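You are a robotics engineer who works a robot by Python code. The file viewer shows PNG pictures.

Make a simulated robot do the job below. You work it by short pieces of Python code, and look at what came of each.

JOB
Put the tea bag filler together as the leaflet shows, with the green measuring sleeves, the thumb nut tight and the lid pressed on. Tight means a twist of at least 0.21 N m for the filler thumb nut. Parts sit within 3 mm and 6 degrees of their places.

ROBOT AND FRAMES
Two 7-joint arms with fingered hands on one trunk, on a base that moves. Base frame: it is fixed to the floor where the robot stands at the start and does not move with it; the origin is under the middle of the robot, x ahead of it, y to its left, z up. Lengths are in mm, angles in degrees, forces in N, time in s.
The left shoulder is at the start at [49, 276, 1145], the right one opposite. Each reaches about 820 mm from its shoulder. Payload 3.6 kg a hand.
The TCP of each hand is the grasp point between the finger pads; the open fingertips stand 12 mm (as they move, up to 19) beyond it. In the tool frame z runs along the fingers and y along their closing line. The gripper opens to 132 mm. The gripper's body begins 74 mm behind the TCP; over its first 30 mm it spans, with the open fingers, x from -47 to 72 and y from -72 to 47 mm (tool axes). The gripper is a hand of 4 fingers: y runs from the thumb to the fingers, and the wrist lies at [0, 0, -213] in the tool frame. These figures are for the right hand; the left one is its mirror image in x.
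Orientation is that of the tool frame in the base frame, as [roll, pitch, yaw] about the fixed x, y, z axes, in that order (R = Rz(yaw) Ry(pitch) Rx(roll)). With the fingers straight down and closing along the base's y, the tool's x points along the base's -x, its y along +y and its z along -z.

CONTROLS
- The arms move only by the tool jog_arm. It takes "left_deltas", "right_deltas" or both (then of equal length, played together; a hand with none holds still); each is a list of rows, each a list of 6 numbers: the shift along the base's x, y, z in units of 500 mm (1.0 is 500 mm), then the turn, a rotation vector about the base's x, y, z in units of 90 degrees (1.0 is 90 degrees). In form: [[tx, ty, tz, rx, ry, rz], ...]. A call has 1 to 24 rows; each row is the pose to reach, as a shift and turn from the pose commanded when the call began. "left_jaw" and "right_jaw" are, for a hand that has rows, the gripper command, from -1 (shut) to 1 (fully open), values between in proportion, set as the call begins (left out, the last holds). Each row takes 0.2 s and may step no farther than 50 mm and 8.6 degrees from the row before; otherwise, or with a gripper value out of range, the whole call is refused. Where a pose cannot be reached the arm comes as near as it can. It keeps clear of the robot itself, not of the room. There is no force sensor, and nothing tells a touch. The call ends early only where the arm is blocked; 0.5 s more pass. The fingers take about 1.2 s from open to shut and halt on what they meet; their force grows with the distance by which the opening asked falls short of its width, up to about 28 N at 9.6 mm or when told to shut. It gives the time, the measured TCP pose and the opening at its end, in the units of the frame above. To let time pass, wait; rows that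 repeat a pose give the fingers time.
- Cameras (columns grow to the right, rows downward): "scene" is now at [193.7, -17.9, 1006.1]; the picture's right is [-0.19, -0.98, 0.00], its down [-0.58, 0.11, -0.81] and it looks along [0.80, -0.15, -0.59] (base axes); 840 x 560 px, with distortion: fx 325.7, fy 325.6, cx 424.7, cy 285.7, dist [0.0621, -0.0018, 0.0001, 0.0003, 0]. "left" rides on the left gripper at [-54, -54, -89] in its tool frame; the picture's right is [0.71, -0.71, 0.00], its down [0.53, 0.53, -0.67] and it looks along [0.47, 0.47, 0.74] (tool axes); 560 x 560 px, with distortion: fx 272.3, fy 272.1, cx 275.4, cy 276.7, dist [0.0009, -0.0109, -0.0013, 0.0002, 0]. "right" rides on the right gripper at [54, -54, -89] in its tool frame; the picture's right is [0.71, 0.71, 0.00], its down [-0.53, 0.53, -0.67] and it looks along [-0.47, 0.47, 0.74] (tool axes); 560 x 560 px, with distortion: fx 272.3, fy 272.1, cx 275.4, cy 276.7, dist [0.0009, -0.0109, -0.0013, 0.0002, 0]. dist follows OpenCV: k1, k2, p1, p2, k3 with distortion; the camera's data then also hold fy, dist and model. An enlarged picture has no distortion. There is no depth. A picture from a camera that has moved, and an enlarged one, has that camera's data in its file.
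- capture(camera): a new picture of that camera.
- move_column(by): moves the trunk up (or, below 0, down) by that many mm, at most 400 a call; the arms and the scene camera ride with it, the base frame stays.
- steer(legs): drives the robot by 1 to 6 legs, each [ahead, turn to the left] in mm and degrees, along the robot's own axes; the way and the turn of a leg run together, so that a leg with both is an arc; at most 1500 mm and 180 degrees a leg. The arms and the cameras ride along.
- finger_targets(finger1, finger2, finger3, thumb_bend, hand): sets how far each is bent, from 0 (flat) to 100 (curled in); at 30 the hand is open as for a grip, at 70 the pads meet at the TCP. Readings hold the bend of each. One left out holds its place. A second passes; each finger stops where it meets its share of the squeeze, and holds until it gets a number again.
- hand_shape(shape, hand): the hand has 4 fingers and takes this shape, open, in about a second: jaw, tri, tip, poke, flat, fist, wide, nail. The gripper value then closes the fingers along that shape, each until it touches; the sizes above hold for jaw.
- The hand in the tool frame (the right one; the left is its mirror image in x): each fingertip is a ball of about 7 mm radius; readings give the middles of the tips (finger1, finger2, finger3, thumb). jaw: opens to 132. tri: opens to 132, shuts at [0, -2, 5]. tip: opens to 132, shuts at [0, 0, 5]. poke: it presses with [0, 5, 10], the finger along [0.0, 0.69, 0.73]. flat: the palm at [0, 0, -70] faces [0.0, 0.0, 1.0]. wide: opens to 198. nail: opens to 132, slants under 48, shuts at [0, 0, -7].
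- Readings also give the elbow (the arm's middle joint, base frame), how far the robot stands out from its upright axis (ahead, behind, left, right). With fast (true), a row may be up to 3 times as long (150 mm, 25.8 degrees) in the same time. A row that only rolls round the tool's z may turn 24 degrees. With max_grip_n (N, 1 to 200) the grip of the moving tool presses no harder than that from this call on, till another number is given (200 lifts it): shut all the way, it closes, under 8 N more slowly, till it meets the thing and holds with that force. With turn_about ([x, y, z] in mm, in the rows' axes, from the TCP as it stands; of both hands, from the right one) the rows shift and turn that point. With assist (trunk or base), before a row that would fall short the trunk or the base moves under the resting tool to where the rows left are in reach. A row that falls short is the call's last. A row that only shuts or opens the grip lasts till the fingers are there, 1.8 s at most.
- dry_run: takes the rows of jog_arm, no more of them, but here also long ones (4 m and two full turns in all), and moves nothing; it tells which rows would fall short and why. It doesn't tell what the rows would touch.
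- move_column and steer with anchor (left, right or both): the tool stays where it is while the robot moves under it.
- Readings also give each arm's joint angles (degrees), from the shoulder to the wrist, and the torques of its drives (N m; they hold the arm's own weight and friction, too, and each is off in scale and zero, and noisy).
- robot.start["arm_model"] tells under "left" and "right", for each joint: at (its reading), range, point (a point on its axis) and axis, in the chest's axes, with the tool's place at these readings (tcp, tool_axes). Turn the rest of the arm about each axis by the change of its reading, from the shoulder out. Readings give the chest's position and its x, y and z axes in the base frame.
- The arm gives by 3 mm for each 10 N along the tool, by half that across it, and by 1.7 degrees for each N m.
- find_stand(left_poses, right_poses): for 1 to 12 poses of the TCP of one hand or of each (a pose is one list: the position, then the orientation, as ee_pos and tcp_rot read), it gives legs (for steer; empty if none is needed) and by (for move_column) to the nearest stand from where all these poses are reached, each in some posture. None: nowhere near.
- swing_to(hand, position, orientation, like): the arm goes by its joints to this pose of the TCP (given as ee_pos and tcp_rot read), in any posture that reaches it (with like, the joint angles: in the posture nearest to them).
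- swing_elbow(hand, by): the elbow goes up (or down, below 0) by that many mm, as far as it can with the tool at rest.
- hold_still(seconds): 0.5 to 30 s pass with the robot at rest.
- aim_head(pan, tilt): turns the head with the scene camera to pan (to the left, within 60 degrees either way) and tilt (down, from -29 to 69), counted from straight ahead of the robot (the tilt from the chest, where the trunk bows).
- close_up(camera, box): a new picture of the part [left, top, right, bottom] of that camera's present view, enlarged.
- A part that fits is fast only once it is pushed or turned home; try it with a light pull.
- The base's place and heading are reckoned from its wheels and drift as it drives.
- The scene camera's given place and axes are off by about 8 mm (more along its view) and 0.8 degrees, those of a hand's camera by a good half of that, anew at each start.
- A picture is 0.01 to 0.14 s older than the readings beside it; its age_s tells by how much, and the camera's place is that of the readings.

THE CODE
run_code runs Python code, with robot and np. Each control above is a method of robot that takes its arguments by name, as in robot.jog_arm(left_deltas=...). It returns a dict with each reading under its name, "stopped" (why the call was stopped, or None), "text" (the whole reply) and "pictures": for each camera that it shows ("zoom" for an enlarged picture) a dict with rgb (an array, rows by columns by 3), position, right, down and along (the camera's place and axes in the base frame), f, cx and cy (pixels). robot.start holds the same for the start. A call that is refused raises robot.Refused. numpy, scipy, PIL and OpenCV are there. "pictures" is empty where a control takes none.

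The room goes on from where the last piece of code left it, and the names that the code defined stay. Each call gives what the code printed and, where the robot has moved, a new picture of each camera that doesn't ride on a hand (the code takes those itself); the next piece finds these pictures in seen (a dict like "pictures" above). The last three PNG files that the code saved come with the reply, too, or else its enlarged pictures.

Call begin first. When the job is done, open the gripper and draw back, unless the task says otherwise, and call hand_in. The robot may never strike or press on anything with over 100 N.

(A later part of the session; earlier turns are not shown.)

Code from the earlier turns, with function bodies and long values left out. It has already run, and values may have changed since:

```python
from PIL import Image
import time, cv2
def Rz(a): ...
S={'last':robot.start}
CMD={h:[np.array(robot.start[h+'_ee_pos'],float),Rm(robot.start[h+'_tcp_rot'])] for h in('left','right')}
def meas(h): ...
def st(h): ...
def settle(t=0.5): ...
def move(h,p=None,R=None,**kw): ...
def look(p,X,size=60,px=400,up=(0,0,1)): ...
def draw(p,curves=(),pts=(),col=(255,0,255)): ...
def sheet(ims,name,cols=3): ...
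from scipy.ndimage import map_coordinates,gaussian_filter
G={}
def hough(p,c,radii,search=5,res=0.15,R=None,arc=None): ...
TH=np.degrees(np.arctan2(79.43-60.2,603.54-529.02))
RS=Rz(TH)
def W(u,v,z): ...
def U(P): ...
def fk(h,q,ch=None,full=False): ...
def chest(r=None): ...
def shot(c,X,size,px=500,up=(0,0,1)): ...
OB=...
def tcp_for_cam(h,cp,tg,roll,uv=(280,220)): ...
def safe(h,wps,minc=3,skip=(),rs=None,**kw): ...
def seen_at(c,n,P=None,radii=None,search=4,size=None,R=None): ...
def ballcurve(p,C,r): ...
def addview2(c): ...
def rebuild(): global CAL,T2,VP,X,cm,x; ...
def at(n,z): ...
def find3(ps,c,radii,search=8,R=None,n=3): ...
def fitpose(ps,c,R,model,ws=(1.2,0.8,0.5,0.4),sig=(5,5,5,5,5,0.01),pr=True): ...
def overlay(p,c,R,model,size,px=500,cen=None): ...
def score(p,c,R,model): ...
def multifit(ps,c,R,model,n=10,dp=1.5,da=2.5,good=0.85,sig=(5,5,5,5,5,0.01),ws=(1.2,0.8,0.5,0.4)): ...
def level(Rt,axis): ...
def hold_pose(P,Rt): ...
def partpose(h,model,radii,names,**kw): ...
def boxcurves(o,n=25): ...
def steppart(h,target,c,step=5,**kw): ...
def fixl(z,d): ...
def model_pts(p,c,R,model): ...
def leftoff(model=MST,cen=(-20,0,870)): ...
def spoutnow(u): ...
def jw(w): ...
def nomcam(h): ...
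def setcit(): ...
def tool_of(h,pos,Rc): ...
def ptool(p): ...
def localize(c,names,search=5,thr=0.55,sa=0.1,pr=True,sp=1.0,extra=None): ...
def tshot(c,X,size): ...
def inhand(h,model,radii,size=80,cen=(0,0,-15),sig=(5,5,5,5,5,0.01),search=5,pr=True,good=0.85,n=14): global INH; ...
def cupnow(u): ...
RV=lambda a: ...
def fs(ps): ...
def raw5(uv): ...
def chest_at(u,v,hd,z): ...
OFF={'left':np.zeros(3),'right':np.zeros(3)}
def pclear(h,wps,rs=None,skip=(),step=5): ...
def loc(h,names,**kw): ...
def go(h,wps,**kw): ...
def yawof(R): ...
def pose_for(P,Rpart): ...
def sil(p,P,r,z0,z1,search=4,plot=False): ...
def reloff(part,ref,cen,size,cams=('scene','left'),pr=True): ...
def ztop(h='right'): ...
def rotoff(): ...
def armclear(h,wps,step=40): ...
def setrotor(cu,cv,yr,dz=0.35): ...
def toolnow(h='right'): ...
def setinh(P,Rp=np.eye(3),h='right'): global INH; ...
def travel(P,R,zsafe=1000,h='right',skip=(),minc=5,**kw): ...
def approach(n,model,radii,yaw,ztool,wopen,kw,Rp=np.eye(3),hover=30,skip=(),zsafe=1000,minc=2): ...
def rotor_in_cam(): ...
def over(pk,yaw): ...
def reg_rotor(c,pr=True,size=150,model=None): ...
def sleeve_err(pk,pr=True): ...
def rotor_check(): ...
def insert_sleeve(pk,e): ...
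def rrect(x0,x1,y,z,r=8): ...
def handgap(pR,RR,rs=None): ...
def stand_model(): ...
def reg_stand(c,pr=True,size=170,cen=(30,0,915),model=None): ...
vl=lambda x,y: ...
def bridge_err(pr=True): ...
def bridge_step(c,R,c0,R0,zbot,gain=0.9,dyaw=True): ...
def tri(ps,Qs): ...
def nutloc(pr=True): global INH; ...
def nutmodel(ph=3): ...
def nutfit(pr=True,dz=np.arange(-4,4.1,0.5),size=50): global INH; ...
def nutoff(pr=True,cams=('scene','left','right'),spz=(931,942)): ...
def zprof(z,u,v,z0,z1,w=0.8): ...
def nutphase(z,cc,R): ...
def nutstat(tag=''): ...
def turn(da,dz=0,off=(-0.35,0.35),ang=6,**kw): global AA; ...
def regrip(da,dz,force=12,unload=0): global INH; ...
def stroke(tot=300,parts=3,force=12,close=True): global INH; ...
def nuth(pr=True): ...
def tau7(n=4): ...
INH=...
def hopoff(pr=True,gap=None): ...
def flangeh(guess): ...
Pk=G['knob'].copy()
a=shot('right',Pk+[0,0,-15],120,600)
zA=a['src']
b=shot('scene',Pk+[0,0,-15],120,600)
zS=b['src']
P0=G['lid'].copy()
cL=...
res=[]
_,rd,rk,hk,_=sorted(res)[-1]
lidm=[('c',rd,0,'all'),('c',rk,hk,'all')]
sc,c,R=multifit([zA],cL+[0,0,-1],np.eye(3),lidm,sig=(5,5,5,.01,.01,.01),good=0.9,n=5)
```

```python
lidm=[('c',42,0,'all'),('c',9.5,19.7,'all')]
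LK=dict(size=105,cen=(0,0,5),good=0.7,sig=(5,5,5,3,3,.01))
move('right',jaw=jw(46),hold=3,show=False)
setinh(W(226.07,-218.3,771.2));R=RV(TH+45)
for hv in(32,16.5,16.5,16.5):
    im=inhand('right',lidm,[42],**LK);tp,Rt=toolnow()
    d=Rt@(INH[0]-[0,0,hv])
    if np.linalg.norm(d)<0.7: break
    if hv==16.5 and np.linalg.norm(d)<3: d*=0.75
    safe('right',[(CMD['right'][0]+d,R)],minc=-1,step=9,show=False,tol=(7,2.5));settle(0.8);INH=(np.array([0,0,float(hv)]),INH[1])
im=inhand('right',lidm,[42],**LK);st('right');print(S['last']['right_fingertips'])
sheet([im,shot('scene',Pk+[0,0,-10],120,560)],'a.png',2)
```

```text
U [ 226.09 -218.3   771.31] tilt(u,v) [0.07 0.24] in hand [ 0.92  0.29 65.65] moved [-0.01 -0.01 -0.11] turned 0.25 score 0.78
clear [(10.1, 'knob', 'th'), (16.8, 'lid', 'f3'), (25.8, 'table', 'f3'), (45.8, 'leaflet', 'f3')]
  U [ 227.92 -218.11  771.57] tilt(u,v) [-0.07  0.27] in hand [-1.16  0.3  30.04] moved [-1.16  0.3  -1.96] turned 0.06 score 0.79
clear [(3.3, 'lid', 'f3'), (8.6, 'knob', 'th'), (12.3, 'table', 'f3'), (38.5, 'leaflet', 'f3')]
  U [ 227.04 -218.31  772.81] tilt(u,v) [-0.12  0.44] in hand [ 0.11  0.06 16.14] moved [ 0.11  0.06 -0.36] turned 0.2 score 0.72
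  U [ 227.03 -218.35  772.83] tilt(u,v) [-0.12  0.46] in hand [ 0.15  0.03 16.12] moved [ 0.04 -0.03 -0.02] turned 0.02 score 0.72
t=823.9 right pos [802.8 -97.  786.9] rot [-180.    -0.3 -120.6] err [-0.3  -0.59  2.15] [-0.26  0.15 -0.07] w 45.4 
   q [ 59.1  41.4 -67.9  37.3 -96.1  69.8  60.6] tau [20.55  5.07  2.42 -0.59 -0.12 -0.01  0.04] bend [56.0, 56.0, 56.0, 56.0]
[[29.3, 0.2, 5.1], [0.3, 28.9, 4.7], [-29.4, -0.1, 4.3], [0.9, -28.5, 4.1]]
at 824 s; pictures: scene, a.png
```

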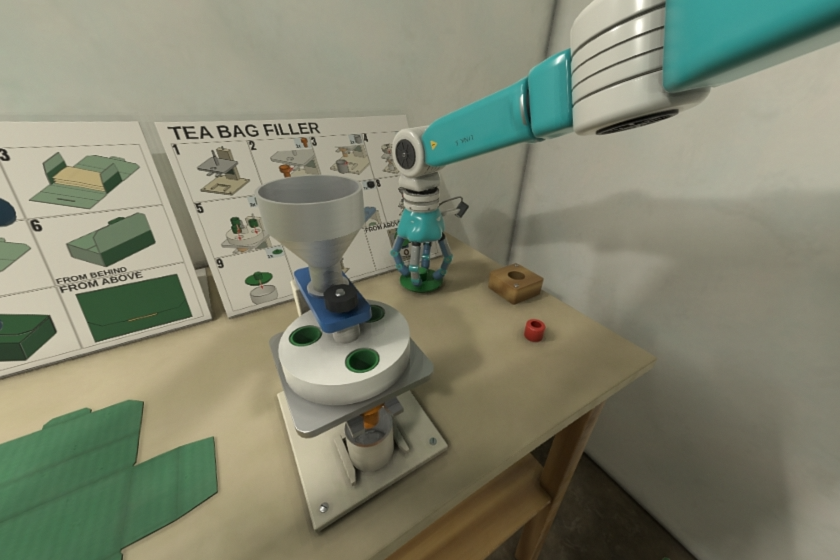

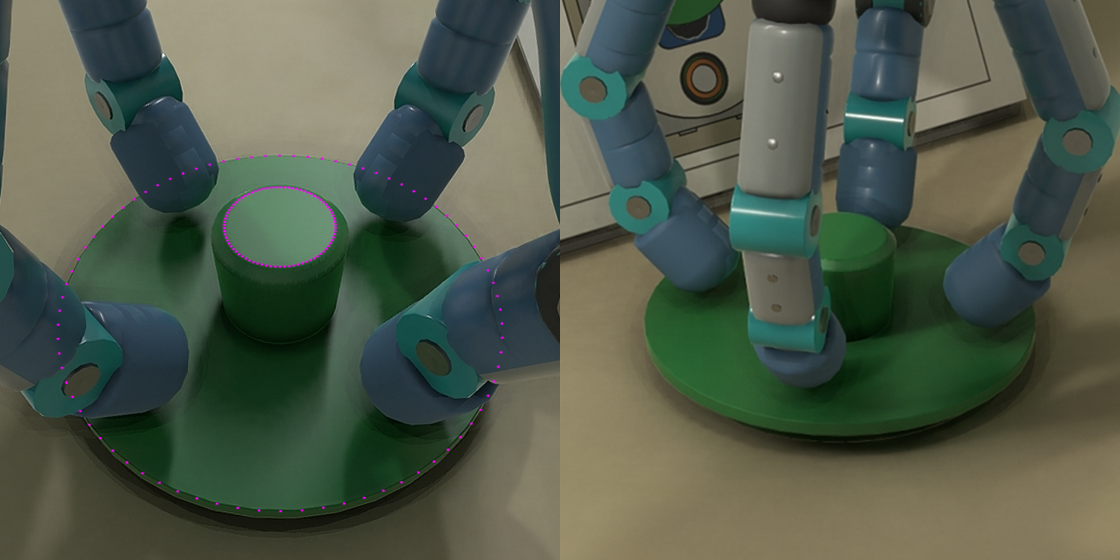

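```python
move('right',jaw=-1,max_grip_n=12,hold=6);settle()
im=inhand('right',lidm,[42],**LK);print(S['last']['right_fingertips'],INH[1][:,2])
for k in('lid','knob'): OB.pop(k,None)
move('right',CMD['right'][0]+[0,0,30],step=8,tol=(7,2.5));settle()
im=inhand('right',lidm,[42],**LK);print(INH[1][:,2])
sheet([im,shot('scene',Pk+[0,0,15],120,560)],'a.png',2)
```

```text
t=826.3 right pos [802.8 -97.  786.7] rot [-180.    -0.3 -120.6] err [-0.3  -0.59  1.95] [-0.26  0.15 -0.07] w 18.9 
   q [ 59.1  41.4 -67.9  37.3 -96.1  69.8  60.5] tau [20.85  5.07  2.44 -0.74 -0.14 -0.06  0.03] bend [65.0, 64.0, 65.0, 65.0]
  U [ 226.13 -217.82  773.46] tilt(u,v) [1.27 0.73] in hand [ 0.47  1.13 15.38] moved [ 0.32  1.1  -0.73] turned 1.42 score 0.66
[[16.3, -0.1, 3.8], [0.2, 15.6, 5.1], [-14.5, -0.8, 4.7], [0.2, -15.7, 5.7]] [-0.02 -0.01 -1.  ]
t=828.1 right pos [803.1 -96.1 817.6] rot [-180.    -0.3 -120.6] err [0.   0.31 2.85] [-0.26  0.15 -0.07] w 18.9 
   q [ 60.3  45.9 -67.8  45.  -96.   72.7  64.4] tau [20.39  5.27  3.09 -0.1  -0.14 -0.02  0.11] bend [65.0, 64.0, 65.0, 65.0]
  U [ 226.23 -219.41  802.35] tilt(u,v) [0.65 0.77] in hand [ 0.52  0.68 15.06] moved [ 0.05 -0.45 -0.33] turned 0.65 score 0.71
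[-0.01  0.   -1.  ]
at 829 s; pictures: scene, a.png
```

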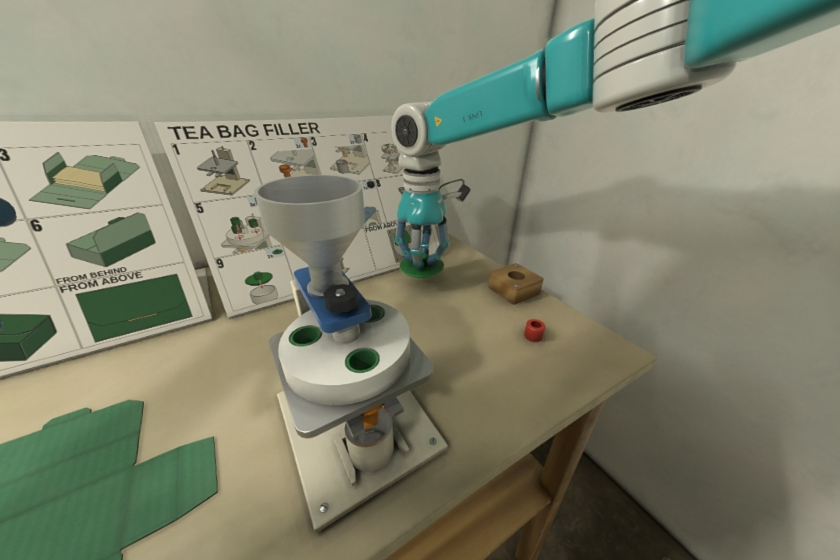

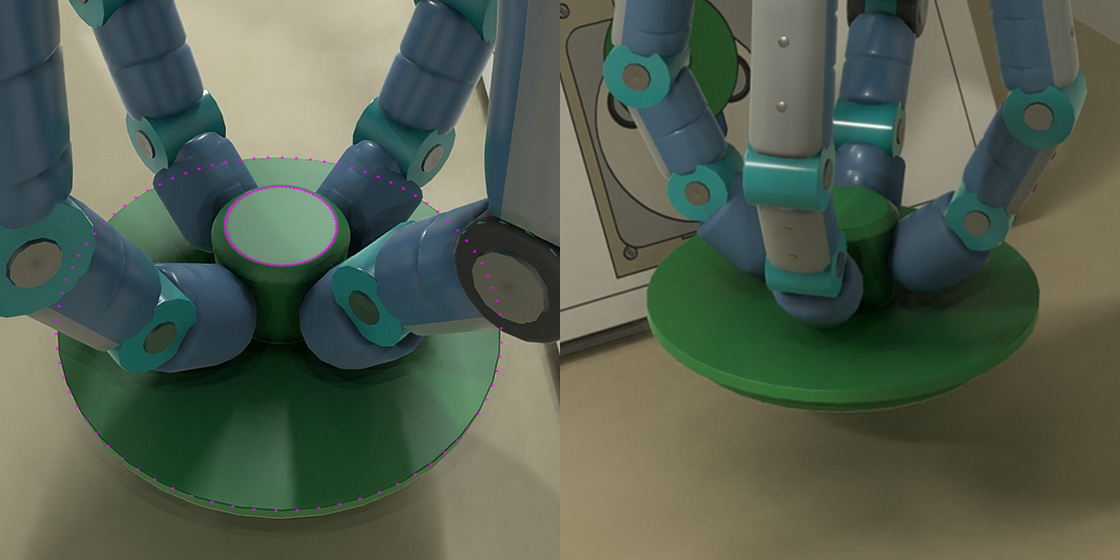

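```python
pL,RL=tcp_for_cam('left',W(37,335,1027),W(37,0,1027),200)
safe('left',[(pL,RL)],minc=20)
R=RV(TH+45);print(handgap(W(37,0,1040),R))
OFF['right']=np.zeros(3)
travel(G['hoprim']+[0,0,48],R,zsafe=1080,step=25,tol=(8,2.5));settle(1.5);st('right')
im=inhand('right',lidm,[42],**LK)
sheet([im,shot('left',W(37,0,1030),110,560),shot('scene',W(37,0,1030),110,560)],'a.png',3)
```

```text
clear [(124.2, 'hopper', 'f3'), (137.9, 'hopper2', 'f3'), (138.8, 'table', 'f1'), (144.5, 'rotor', 'f2')]
t=829.8 left pos [ 503.6  277.4 1041.7] rot [144.1 -55.  -24.2] err [-0.25  1.72 -0.6 ] [-0.38  0.22  0.12] w 131.8 
   q [ 62.5  53.2 -62.6 104.  -58.5  38.6  61.7] tau [12.86  4.82  6.09  1.14  0.41 -0.21 -0.08] bend [30.0, 30.0, 30.0, 30.0]
138.0
clear [(35.3, 'hopper', 'f1'), (47.3, 'table', 'f1'), (64.1, 'leaflet', 'f3'), (64.3, 'hopper2', 'f1')]
t=835.5 right pos [ 563.1   68.3 1071.2] rot [ 179.9   -0.2 -120.6] err [-0.89  0.77  1.5 ] [-0.12  0.19 -0.07] w 18.9 
   q [ 81.2  53.1 -61.9 109.8 -84.5  97.4 128.7] tau [17.18  3.59  4.59 -1.21 -0.16 -0.09  0.  ] bend [65.0, 65.0, 65.0, 65.0]
t=837.0 right pos [ 563.3   68.1 1071.2] rot [ 179.9   -0.2 -120.6] err [-0.69  0.57  1.5 ] [-0.12  0.19 -0.07] w 19.3 
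   q [ 81.2  53.1 -61.9 109.8 -84.5  97.4 128.6] tau [18.18  2.68  4.71 -0.81 -0.12 -0.05  0.02] bend [65.0, 65.0, 65.0, 65.0]
  U [  34.57   -0.29 1057.31] tilt(u,v) [ 0.47 -1.2 ] in hand [ 0.48  0.65 14.03] moved [-0.04 -0.03 -1.02] turned 1.95 score 0.54
at 837 s; pictures: scene, a.png
```

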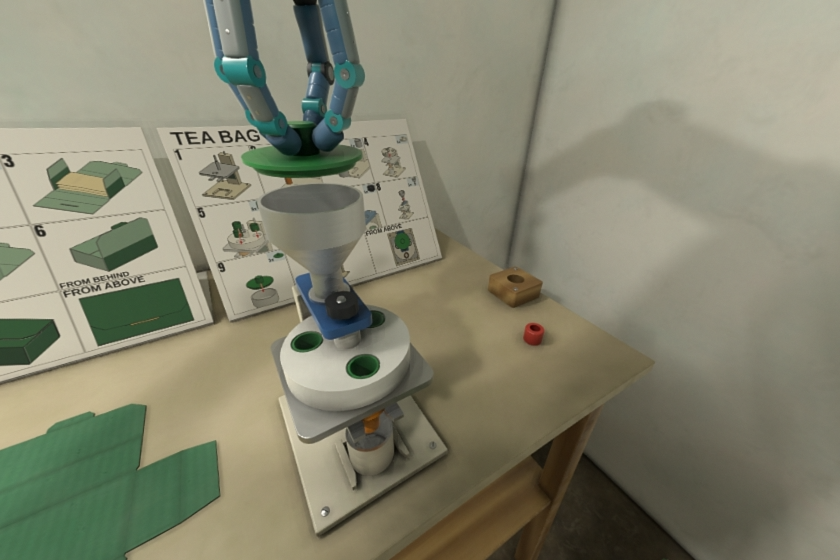

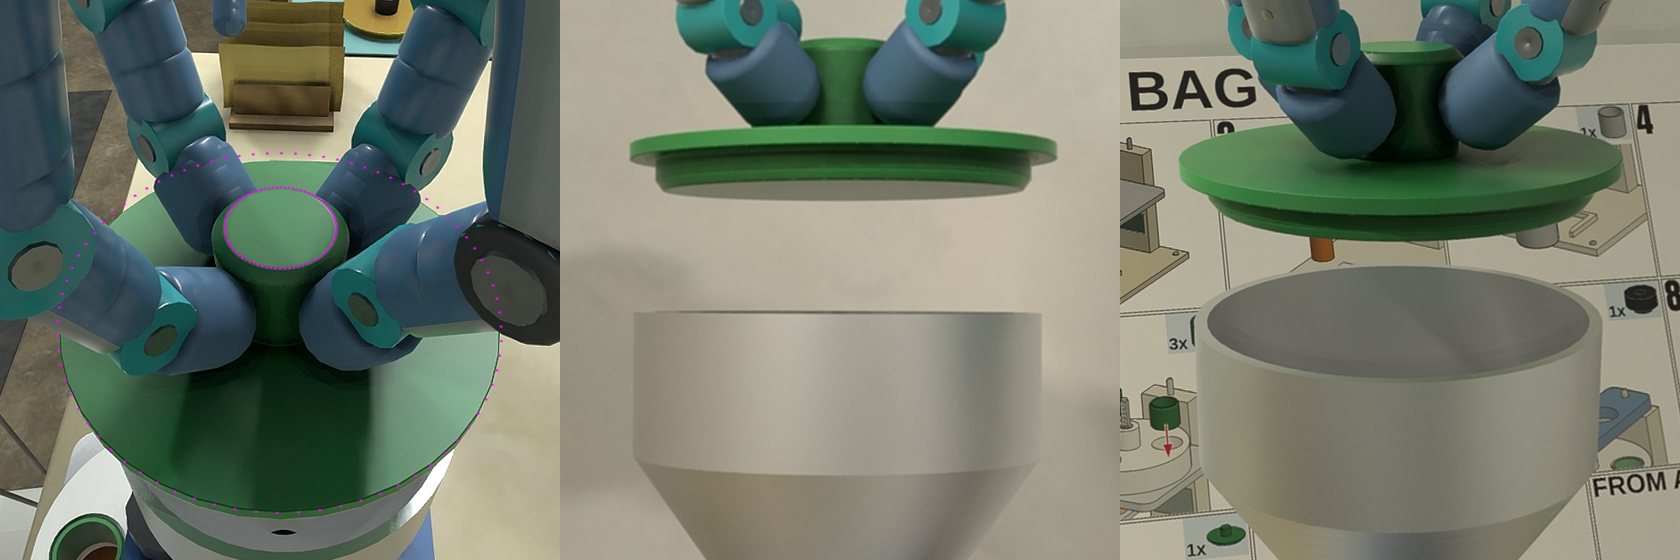

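```python
INH=(np.array([0.5,0.68,15.1]),np.diag([1,-1,-1.])@Rz(0)) if False else (np.array([0.5,0.68,15.1]),RV(TH+45).T)
LM={'scene':[('c',42,0,'all'),('c',42,-3,'near')],'left':[('c',42,0,'near'),('c',42,-3,'near'),('s',42,-2.6,-0.4),('s',37,-7.5,-4.5)]}
HM={'scene':[('c',40,0,'near'),('c',37.5,0,'near'),('s',40,-26,-4),('c',40,-28,'near')],'left':[('c',40,0,'near'),('s',40,-26,-3),('c',40,-28,'near')]}
def lidoff(pr=True,zl=None):
    tp,Rt=toolnow();c=tp+Rt@INH[0]
    if zl is not None: c[2]=zl
    out={};ims=[]
    for cam in('left','scene'):
        q=shot(cam,W(37,0,1020),110,560);z=q['src'];ims.append(q)
        a=G['hoprim']-z['position'];a[2]=0;a/=np.linalg.norm(a);rt=np.array([a[1],-a[0],0])
        o2,s2,_,d2=sil(z,G['hoprim'],40,1000,1018)
        out[cam]=(z,o2,s2,rt,a)
    zs=[out[k][0] for k in('left','scene')]
    s1,cl,Rl=multifit(zs,c,np.eye(3),LM,sig=(5,5,5,3,3,.01),good=0.8,n=10,da=0.7)
    s2,ch,Rh=multifit(zs,G['hoprim'],np.eye(3),HM,sig=(5,5,5,3,3,.01),good=0.8,n=10,da=0.5)
    e=cl-ch
    if pr: print('   lid',U(cl),round(s1,2),'tilt',np.degrees((RS.T@Rl[:,2])[:2]),'| hopper',U(ch),round(s2,2),'tilt',np.degrees((RS.T@Rh[:,2])[:2]),'| off',RS.T@e,'seat gap',round(e[2]-3,2))
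    ims=[draw(q,[cl+model_pts(q,cl,Rl,LM[k])[0]@Rl.T,ch+model_pts(q,ch,Rh,HM[k])[0]@Rh.T]) for q,k in zip(ims,('left','scene'))]
    return e,Rl,Rh,ims
e,Rl,Rh,ims=lidoff()
move('right',CMD['right'][0]+[-e[0]*0.7,-e[1]*0.7,-19],step=8,show=False,tol=(7,2.5));settle(1.0)
e,Rl,Rh,ims=lidoff();sheet(ims,'a.png',2)
```

```text
lid [  35.84    0.74 1055.96] 0.54 tilt [-0.02 -0.17] | hopper [  35.52    0.78 1023.57] 0.5 tilt [-0.41 -0.06] | off [ 0.32 -0.04 32.4 ] seat gap 29.4
   lid [  36.07    0.75 1037.46] 0.49 tilt [-0.04 -0.36] | hopper [  35.45    0.82 1023.59] 0.5 tilt [-0.39 -0.07] | off [ 0.61 -0.06 13.87] seat gap 10.87
at 839 s; pictures: scene, a.png
```

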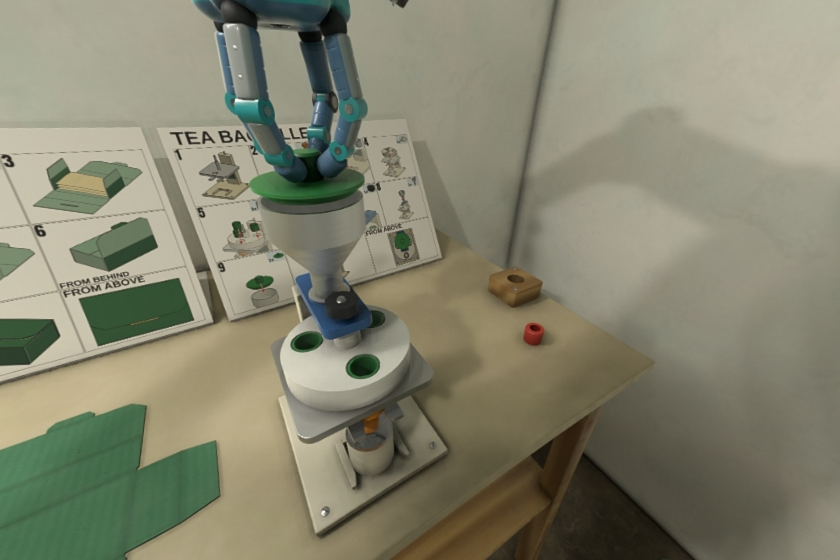

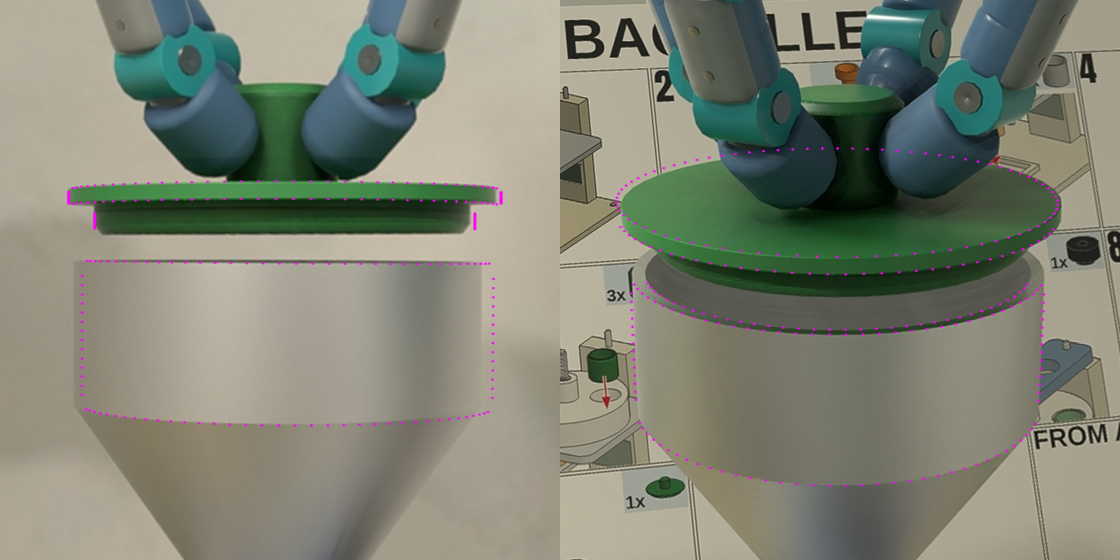

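```python
def lidoff(pr=True):
    A=[];b=[];ims=[];gap=None
    for cam in('left','scene'):
        X=W(37.2,-0.6,1025);z=shot(cam,X,110,560)['src'];q=look(z,X,110,1100);ims.append(look(z,X,110,560))
        im=gaussian_filter(q['rgb'].astype(float),(1,1,0));gm=(im[...,1]-0.5*(im[...,0]+im[...,2]))/(im[...,1]+10)
        m=gm>0.2;n,lab,stt,_=cv2.connectedComponentsWithStats(m.astype(np.uint8));k=1+stt[1:,4].argmax();m=lab==k
        cols=np.where(m.sum(0)>=8)[0];l,r=cols.min(),cols.max();o1=((l+r)/2-549.5)*0.1
        o2,s2,rt,d2=sil(z,X,40,1000,1018)
        A.append(rt[:2]);b.append(o1-o2)
        if cam=='left':
            yl=np.where(m[:,l+3:l+12].mean(1)>0.5)[0];yr=np.where(m[:,r-12:r-3].mean(1)>0.5)[0];tl=np.degrees((yr.mean()-yl.mean())/(r-l));ymid=(yr.mean()+yl.mean())/2
            gap=(549.5-ymid)*0.1+1025
        if pr: print(f'   {cam}: lid {o1:.2f} (w {(r-l+1)*0.1:.1f}) hopper {o2:.2f} ({s2:.2f},{d2})')
    e=np.r_[np.linalg.lstsq(np.array(A),np.array(b),rcond=None)[0],0]
    if pr: print('   offset (u,v)',(RS.T@e)[:2],'disc mid z (left cam)',round(gap,2),'slope',round(tl,2),'tcp',U(meas('right')[0]),'cmd',U(CMD['right'][0]))
    return e,gap,ims
e,zg,ims=lidoff()
for i in range(4):
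    if np.linalg.norm(e)<0.35: break
    move('right',CMD['right'][0]-0.7*e+([0,0,-2.5] if i==0 else 0),show=False,tol=(7,2.5));settle(0.8);e,zg,ims=lidoff()
sheet(ims,'a.png',2)
```

```text
left: lid 0.45 (w 83.3) hopper -0.26 (0.42,-0.1)
   scene: lid -0.50 (w 86.0) hopper -0.84 (0.73,0.1)
   offset (u,v) [-0.71 -0.19] disc mid z (left cam) 1036.72 slope -0.17 tcp [  38.17   -0.47 1052.6 ] cmd [  36.97   -0.57 1051.8 ]
   left: lid 0.15 (w 83.5) hopper -0.32 (0.41,-0.2)
   scene: lid -1.35 (w 85.9) hopper -0.84 (0.73,0.1)
   offset (u,v) [-0.47  0.63] disc mid z (left cam) 1035.18 slope -0.17 tcp [  37.66   -0.44 1049.8 ] cmd [  37.47   -0.44 1049.3 ]
   left: lid -0.40 (w 83.4) hopper -0.34 (0.41,-0.2)
   scene: lid -0.60 (w 85.4) hopper -0.84 (0.73,0.1)
   offset (u,v) [ 0.06 -0.26] disc mid z (left cam) 1034.53 slope -0.31 tcp [  37.75   -1.29 1050.8 ] cmd [  37.8    -0.89 1049.3 ]
at 842 s; pictures: scene, a.png
```

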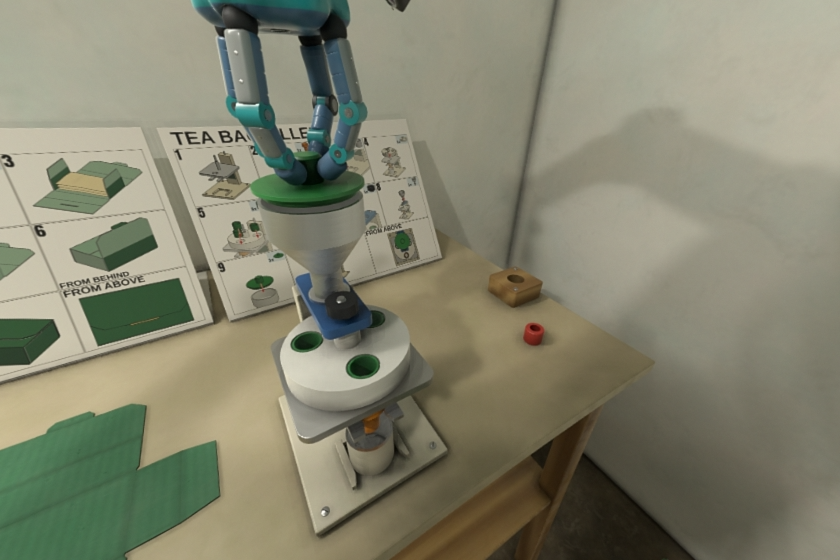

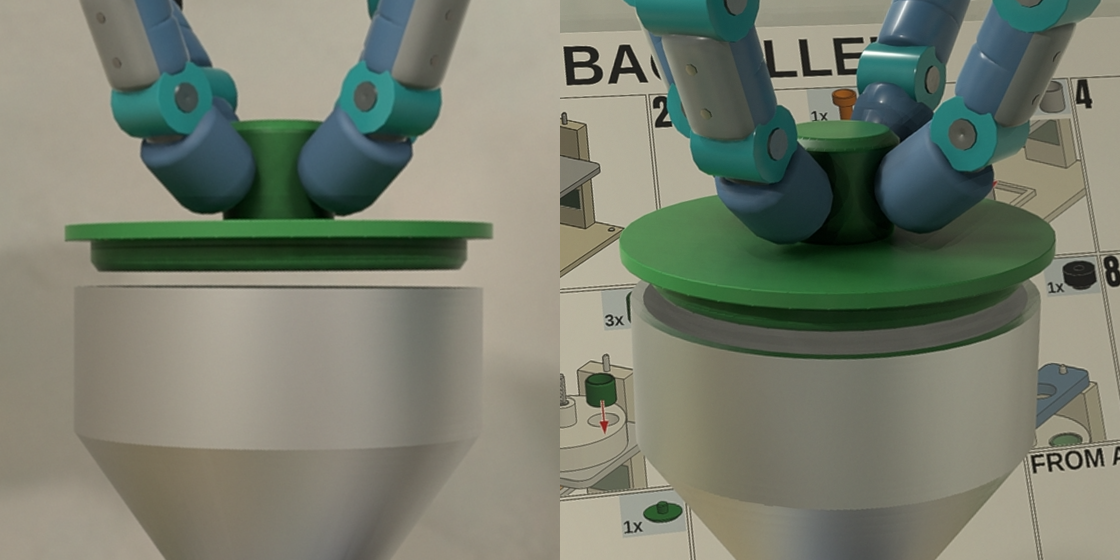

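```python
for dz in(2.5,2,2,2):
    move('right',CMD['right'][0]+[0,0,-dz],step=2,show=False,tol=(7,2.5));settle(0.6);z0=zg;e,zg,ims=lidoff();print('      step',round(z0-zg,2),'tau',S['last']['right_joint torques'])
    if z0-zg<dz-1.4: print('stop');break
sheet(ims,'a.png',2)
```

```text
left: lid -0.20 (w 83.4) hopper -0.32 (0.41,-0.2)
   scene: lid -1.10 (w 85.4) hopper -0.86 (0.73,0.1)
   offset (u,v) [-0.12  0.27] disc mid z (left cam) 1031.68 slope -0.31 tcp [  39.36   -0.26 1047.4 ] cmd [  37.8    -0.89 1046.8 ]
      step 2.85 tau [18.14, 3.02, 4.82, -1.02, -0.12, -0.04, 0.03]
   left: lid 0.05 (w 83.5) hopper -0.32 (0.41,-0.2)
   scene: lid -0.95 (w 85.3) hopper -0.84 (0.73,0.1)
   offset (u,v) [-0.37  0.2 ] disc mid z (left cam) 1030.15 slope -0.27 tcp [  37.45    0.75 1045.9 ] cmd [  37.8    -0.89 1044.8 ]
      step 1.52 tau [18.1, 3.17, 4.59, -0.9, -0.11, -0.02, 0.04]
   left: lid -0.45 (w 83.3) hopper -0.32 (0.41,-0.2)
   scene: lid -0.45 (w 84.9) hopper -0.84 (0.73,0.1)
   offset (u,v) [ 0.13 -0.43] disc mid z (left cam) 1027.35 slope -0.28 tcp [  38.55   -1.81 1043.8 ] cmd [  37.8    -0.89 1042.8 ]
      step 2.8 tau [18.16, 2.87, 4.53, -0.66, -0.12, -0.01, 0.04]
   left: lid -0.30 (w 83.4) hopper -0.38 (0.42,-0.2)
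   scene: lid -0.35 (w 84.9) hopper -0.78 (0.74,0.1)
   offset (u,v) [-0.08 -0.42] disc mid z (left cam) 1025.82 slope -0.24 tcp [  38.41   -1.57 1041.2 ] cmd [  37.8    -0.89 1040.8 ]
      step 1.52 tau [18.11, 3.05, 4.66, -0.65, -0.09, 0.02, 0.05]
at 847 s; pictures: scene, a.png
```

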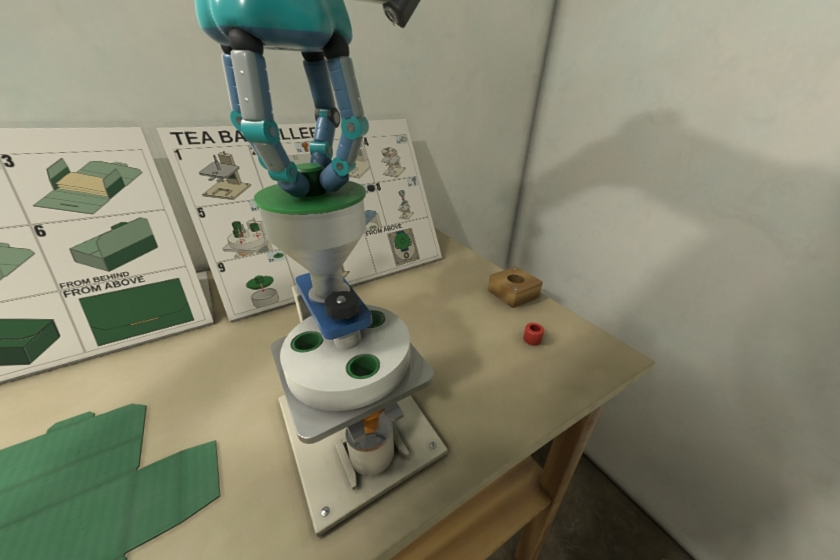

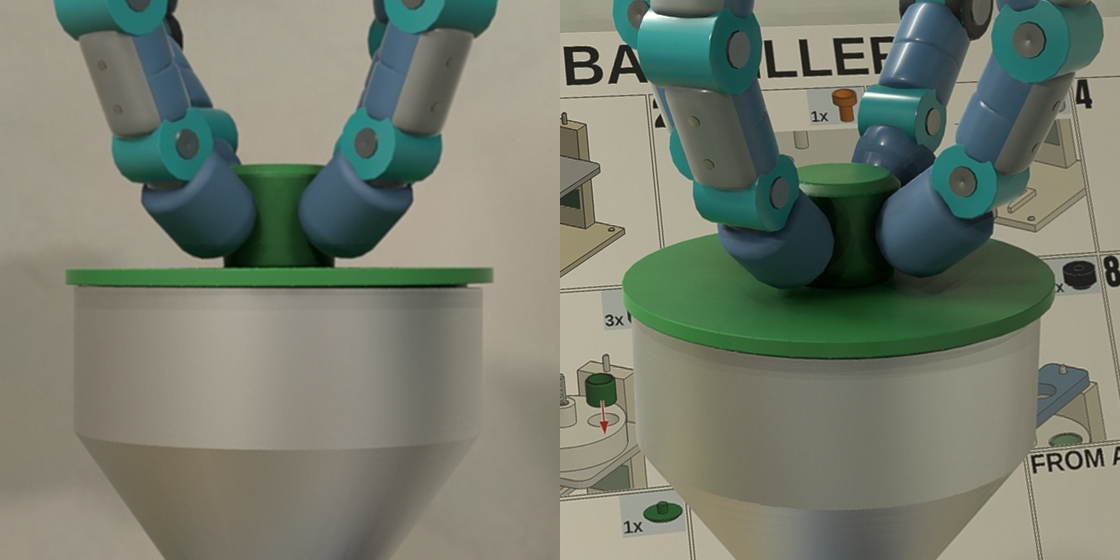

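```python
def taus(n=4):
    T=[]
    for i in range(n): settle();T.append(S['last']['right_joint torques'])
    return np.mean(T,0)
def force(dt):
    q=np.array(S['last']['right_joint angles'],float);ch=chest();p0,R0=fk('right',q,ch);J=[]
    for k in range(7):
        qq=q.copy();qq[k]+=0.1;J.append((fk('right',qq,ch)[0]-p0)/np.radians(0.1)/1000)
    w=1/np.array([.3,.25,.15,.2,.05,.05,.03]);return np.linalg.lstsq(np.array(J)*w[:,None],dt*w,rcond=None)[0]
T0=taus(5);print(T0);Z0=CMD['right'][0][2]
for dz in(2,2,2):
    move('right',CMD['right'][0]+[0,0,-dz],step=1,show=False,tol=(16,3));T=taus(3);e,zg,ims=lidoff();F=force(T-T0);print('      down',round(Z0-CMD['right'][0][2],1),'F on lid',F,'tips',S['last']['right_fingertips'])
    if np.linalg.norm(F)>32: break
sheet(ims,'a.png',2)
```

```text
[17.87  2.97  4.67 -0.75 -0.1   0.01  0.04]
   left: lid -0.55 (w 83.5) hopper -0.32 (0.42,-0.2)
   scene: lid -0.95 (w 84.9) hopper -0.72 (0.72,0.1)
   offset (u,v) [0.23 0.18] disc mid z (left cam) 1025.12 slope 0.24 tcp [  38.5    -1.59 1041.5 ] cmd [  37.8    -0.89 1038.8 ]
      down 2.0 F on lid [-0.21  0.03 -0.64] tips [[16.1, -0.2, 5.9], [0.2, 15.6, 5.1], [-14.5, -0.8, 4.7], [-0.4, -15.2, 4.2]]
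   left: lid -0.45 (w 83.5) hopper -0.14 (0.41,-0.1)
   scene: lid -1.05 (w 84.9) hopper -0.80 (0.73,0.1)
   offset (u,v) [0.31 0.19] disc mid z (left cam) 1025.1 slope 0.21 tcp [  38.43   -1.47 1041.1 ] cmd [  37.8    -0.89 1036.8 ]
      down 4.0 F on lid [-0.3   0.39 -5.08] tips [[15.0, -0.4, 3.4], [0.2, 15.6, 5.1], [-14.5, -0.8, 4.7], [-0.3, -13.4, 4.8]]
   left: lid -0.45 (w 83.5) hopper -0.18 (0.42,-0.1)
   scene: lid -1.30 (w 84.8) hopper -0.94 (0.76,0.1)
   offset (u,v) [0.27 0.31] disc mid z (left cam) 1025.05 slope 0.21 tcp [  37.2    -0.22 1041.1 ] cmd [  37.8    -0.89 1034.8 ]
      down 6.0 F on lid [-0.51  0.75 -9.65] tips [[15.0, -0.4, 3.4], [0.2, 15.6, 5.1], [-14.5, -0.8, 4.7], [-0.3, -13.4, 4.8]]
at 857 s; pictures: scene, a.png
```

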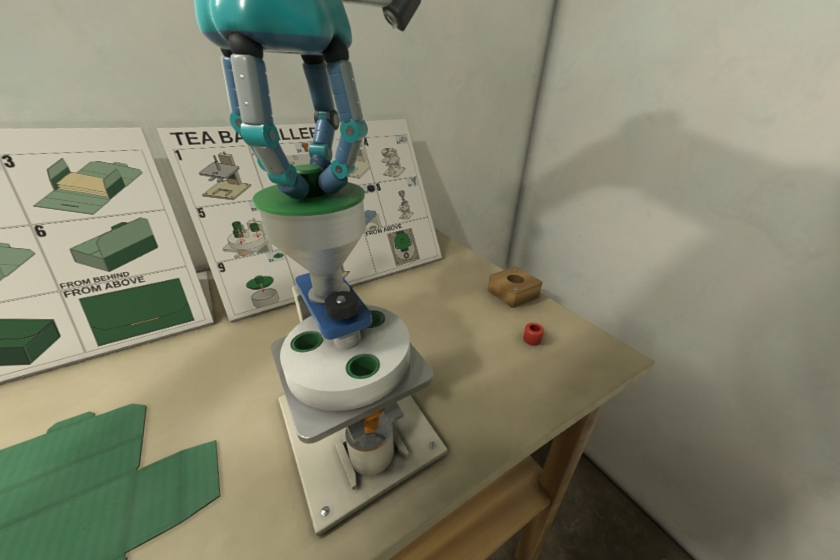

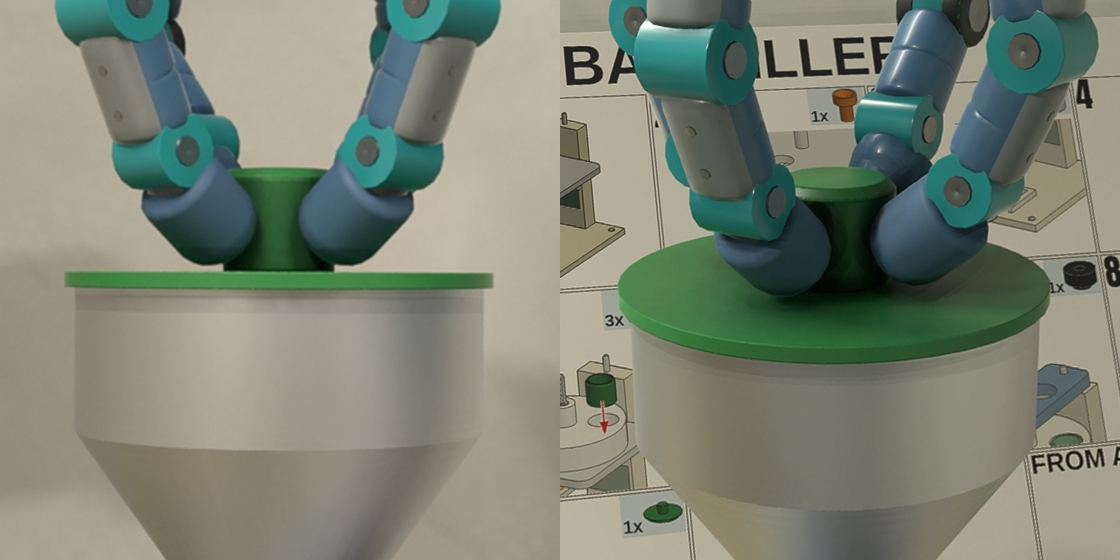

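```python
for dz in(2,2,2,2):
    move('right',CMD['right'][0]+[0,0,-dz],step=1,show=False,tol=(18,3));T=taus(2);e,zg,ims=lidoff();F=force(T-T0);print('      down',round(Z0-CMD['right'][0][2],1),'F on lid',F,'tips',S['last']['right_fingertips'])
    if np.linalg.norm(F)>25 or np.hypot(*F[:2])>5: break
sheet(ims+[shot('left',W(37,0,940),110,560)],'a.png',3)
```

```text
left: lid -0.70 (w 84.0) hopper -0.48 (0.46,0)
   scene: lid -1.40 (w 84.8) hopper -1.00 (0.77,0.1)
   offset (u,v) [0.22 0.36] disc mid z (left cam) 1024.18 slope 0.1 tcp [  37.23   -0.13 1040.7 ] cmd [  37.8    -0.89 1032.8 ]
      down 8.0 F on lid [ -0.54   1.14 -13.4 ] tips [[15.0, -0.4, 3.4], [0.2, 15.6, 5.1], [-15.2, 0.2, 5.3], [-0.3, -13.4, 4.8]]
   left: lid -0.70 (w 84.0) hopper -0.44 (0.46,0)
   scene: lid -1.35 (w 84.9) hopper -1.00 (0.77,0.1)
   offset (u,v) [0.26 0.3 ] disc mid z (left cam) 1024.18 slope 0.1 tcp [  37.25   -0.03 1040.5 ] cmd [  37.8    -0.89 1030.8 ]
      down 10.0 F on lid [ -0.54   1.63 -15.33] tips [[15.0, -0.4, 3.4], [0.2, 15.6, 5.1], [-14.8, -0.2, 4.4], [-0.3, -13.4, 4.8]]
   left: lid -0.90 (w 84.0) hopper -0.64 (0.46,0)
   scene: lid -1.45 (w 84.7) hopper -1.06 (0.76,0.1)
   offset (u,v) [0.26 0.34] disc mid z (left cam) 1024.22 slope 0.03 tcp [  38.44   -0.23 1040.4 ] cmd [  37.8    -0.89 1028.8 ]
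      down 12.0 F on lid [  0.76   1.44 -17.36] tips [[15.0, -0.4, 3.4], [0.2, 15.6, 5.1], [-14.9, -0.4, 4.6], [-0.3, -13.4, 4.8]]
   left: lid -0.80 (w 84.0) hopper -0.56 (0.46,0)
   scene: lid -1.60 (w 84.8) hopper -1.16 (0.76,0.1)
   offset (u,v) [0.24 0.4 ] disc mid z (left cam) 1024.18 slope 0.03 tcp [  38.27   -0.09 1040.  ] cmd [  37.8    -0.89 1026.8 ]
      down 14.0 F on lid [ -0.35   2.1  -20.67] tips [[15.0, -0.4, 3.4], [0.0, 15.5, 3.7], [-14.9, -0.4, 4.6], [-0.3, -13.4, 4.8]]
at 864 s; pictures: scene, a.png
```

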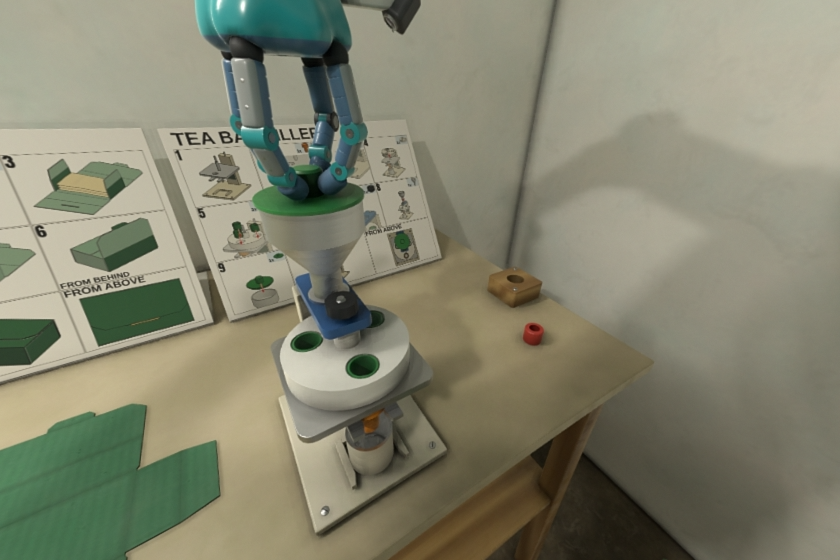

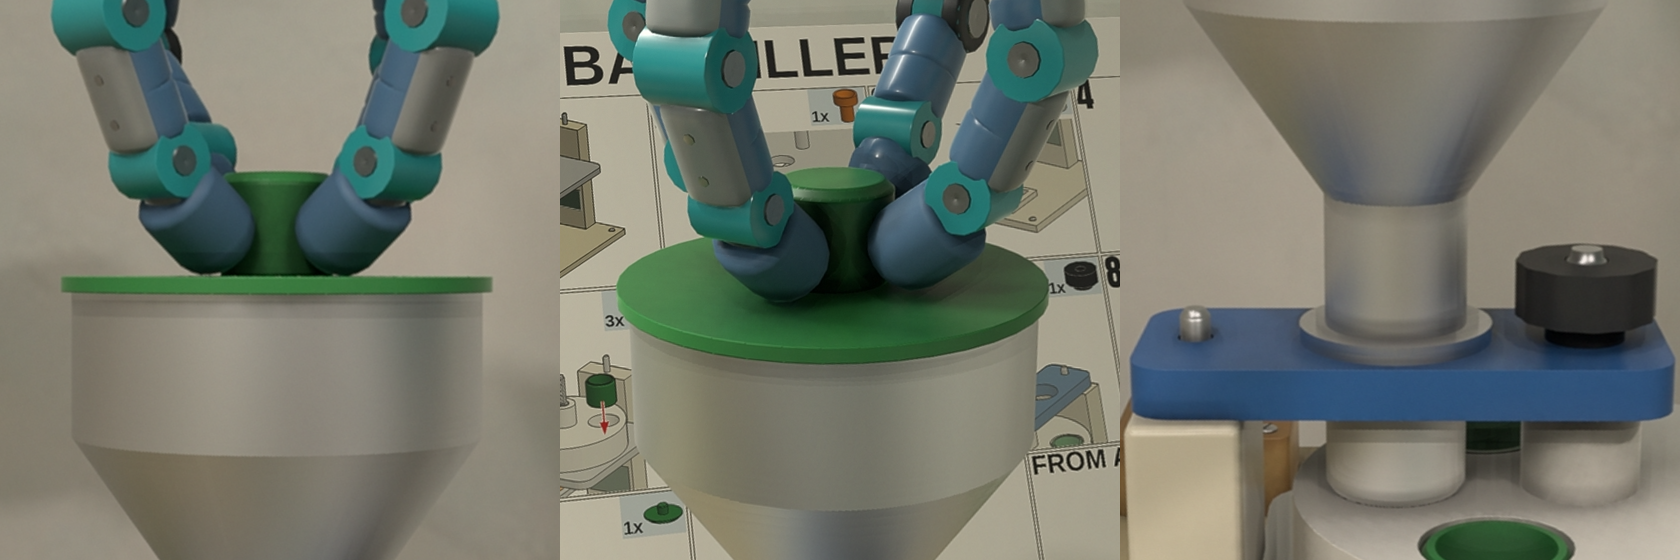

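```python
p=CMD['right'][0].copy();p[2]=Z0-1.5;move('right',p,step=2,show=False,tol=(18,3));T=taus(2);e,zg,ims=lidoff();print('F',force(T-T0))
A0=shot('left',W(37,0,935),60,520);B0=ims[0]
move('right',p+[0,0,2.5],step=1,show=False,tol=(7,3));T=taus(2);e,zg,ims=lidoff();print('F',force(T-T0))
A1=shot('left',W(37,0,935),60,520)
sheet([B0,A0,ims[0],A1],'a.png',2)
```

```text
left: lid 0.30 (w 83.8) hopper 0.46 (0.42,0)
   scene: lid -1.05 (w 85.1) hopper -0.96 (0.74,0.1)
   offset (u,v) [0.16 0.06] disc mid z (left cam) 1024.95 slope 0.14 tcp [  37.85   -0.91 1041.4 ] cmd [  37.8    -0.89 1039.3 ]
F [-0.57 -0.1  -1.51]
   left: lid 0.20 (w 83.8) hopper 0.44 (0.45,0)
   scene: lid -0.90 (w 85.0) hopper -0.64 (0.76,0.1)
   offset (u,v) [0.24 0.21] disc mid z (left cam) 1026.45 slope -0.14 tcp [  38.08   -0.45 1042.7 ] cmd [  37.8    -0.89 1041.8 ]
F [-0.02 -0.08  1.23]
at 869 s; pictures: scene, a.png
```

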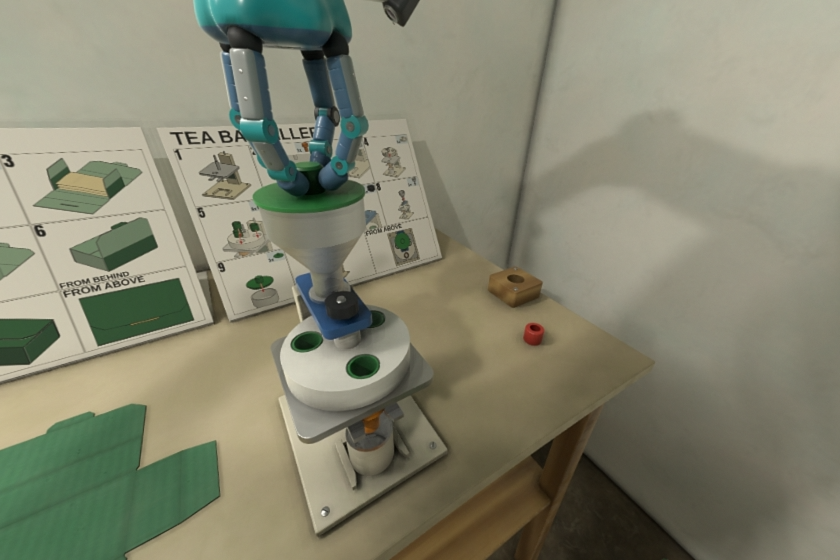

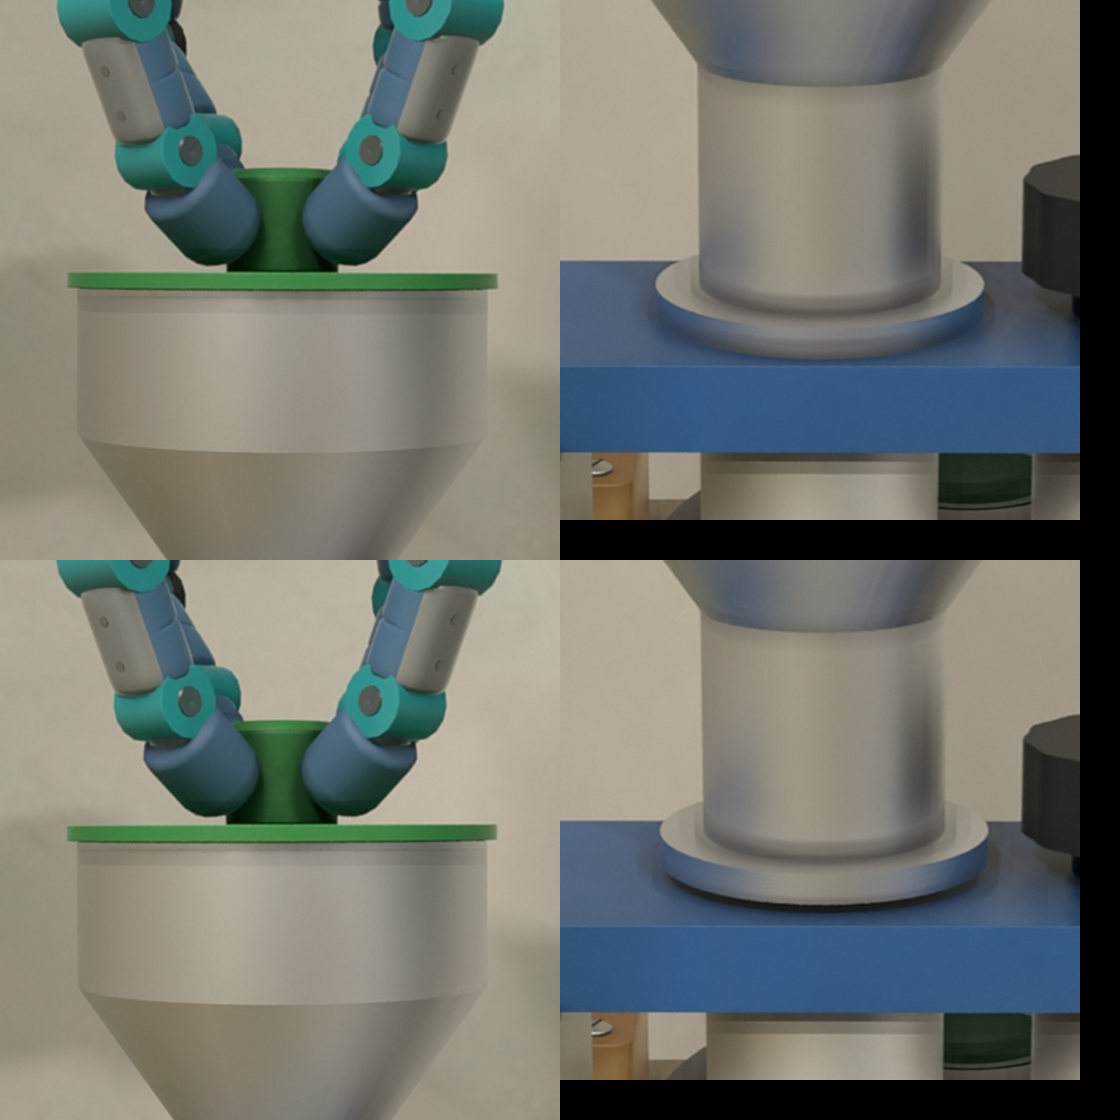

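```python
p[2]=Z0-8;move('right',p,step=1.5,show=False,tol=(18,3));T=taus(2);print('F',force(T-T0))
p[2]=Z0-1.2;move('right',p,step=2,show=False,tol=(18,3));settle()
move('right',jaw=jw(56),hold=5,show=False,max_grip_n=28);settle();print(S['last']['right_width'])
move('right',CMD['right'][0]+[0,0,45],step=10,tol=(7,3));settle()
OB['lid']=('c',37,-0.5,42,1022,1026);OB['knob']=('c',37,-0.5,12,1026,1046)
e,zg,ims=lidoff()
sheet([ims[0],shot('left',W(37,0,935),110,560),shot('right',W(37,0,1025),130,560)],'a.png',3)
```

```text
F [  0.34   1.71 -13.48]
56.4
t=877.4 right pos [ 565.7   67.1 1085.2] rot [-180.    -0.2 -120.6] err [ 1.06 -0.31  1.7 ] [-0.17  0.1  -0.07] w 56.4 
   q [ 82.6  53.3 -60.8 109.  -83.   98.8 128.3] tau [18.09  3.07  4.68 -1.64 -0.08 -0.02  0.01] bend [53.0, 53.0, 53.0, 53.0]
   left: lid 0.70 (w 83.6) hopper 0.86 (0.45,-0.1)
   scene: lid -0.35 (w 85.1) hopper -0.28 (0.74,0.1)
   offset (u,v) [0.16 0.04] disc mid z (left cam) 1024.9 slope 0.07 tcp [  38.82   -1.57 1086.2 ] cmd [  37.8    -0.89 1084.6 ]
at 878 s; pictures: scene, a.png
```

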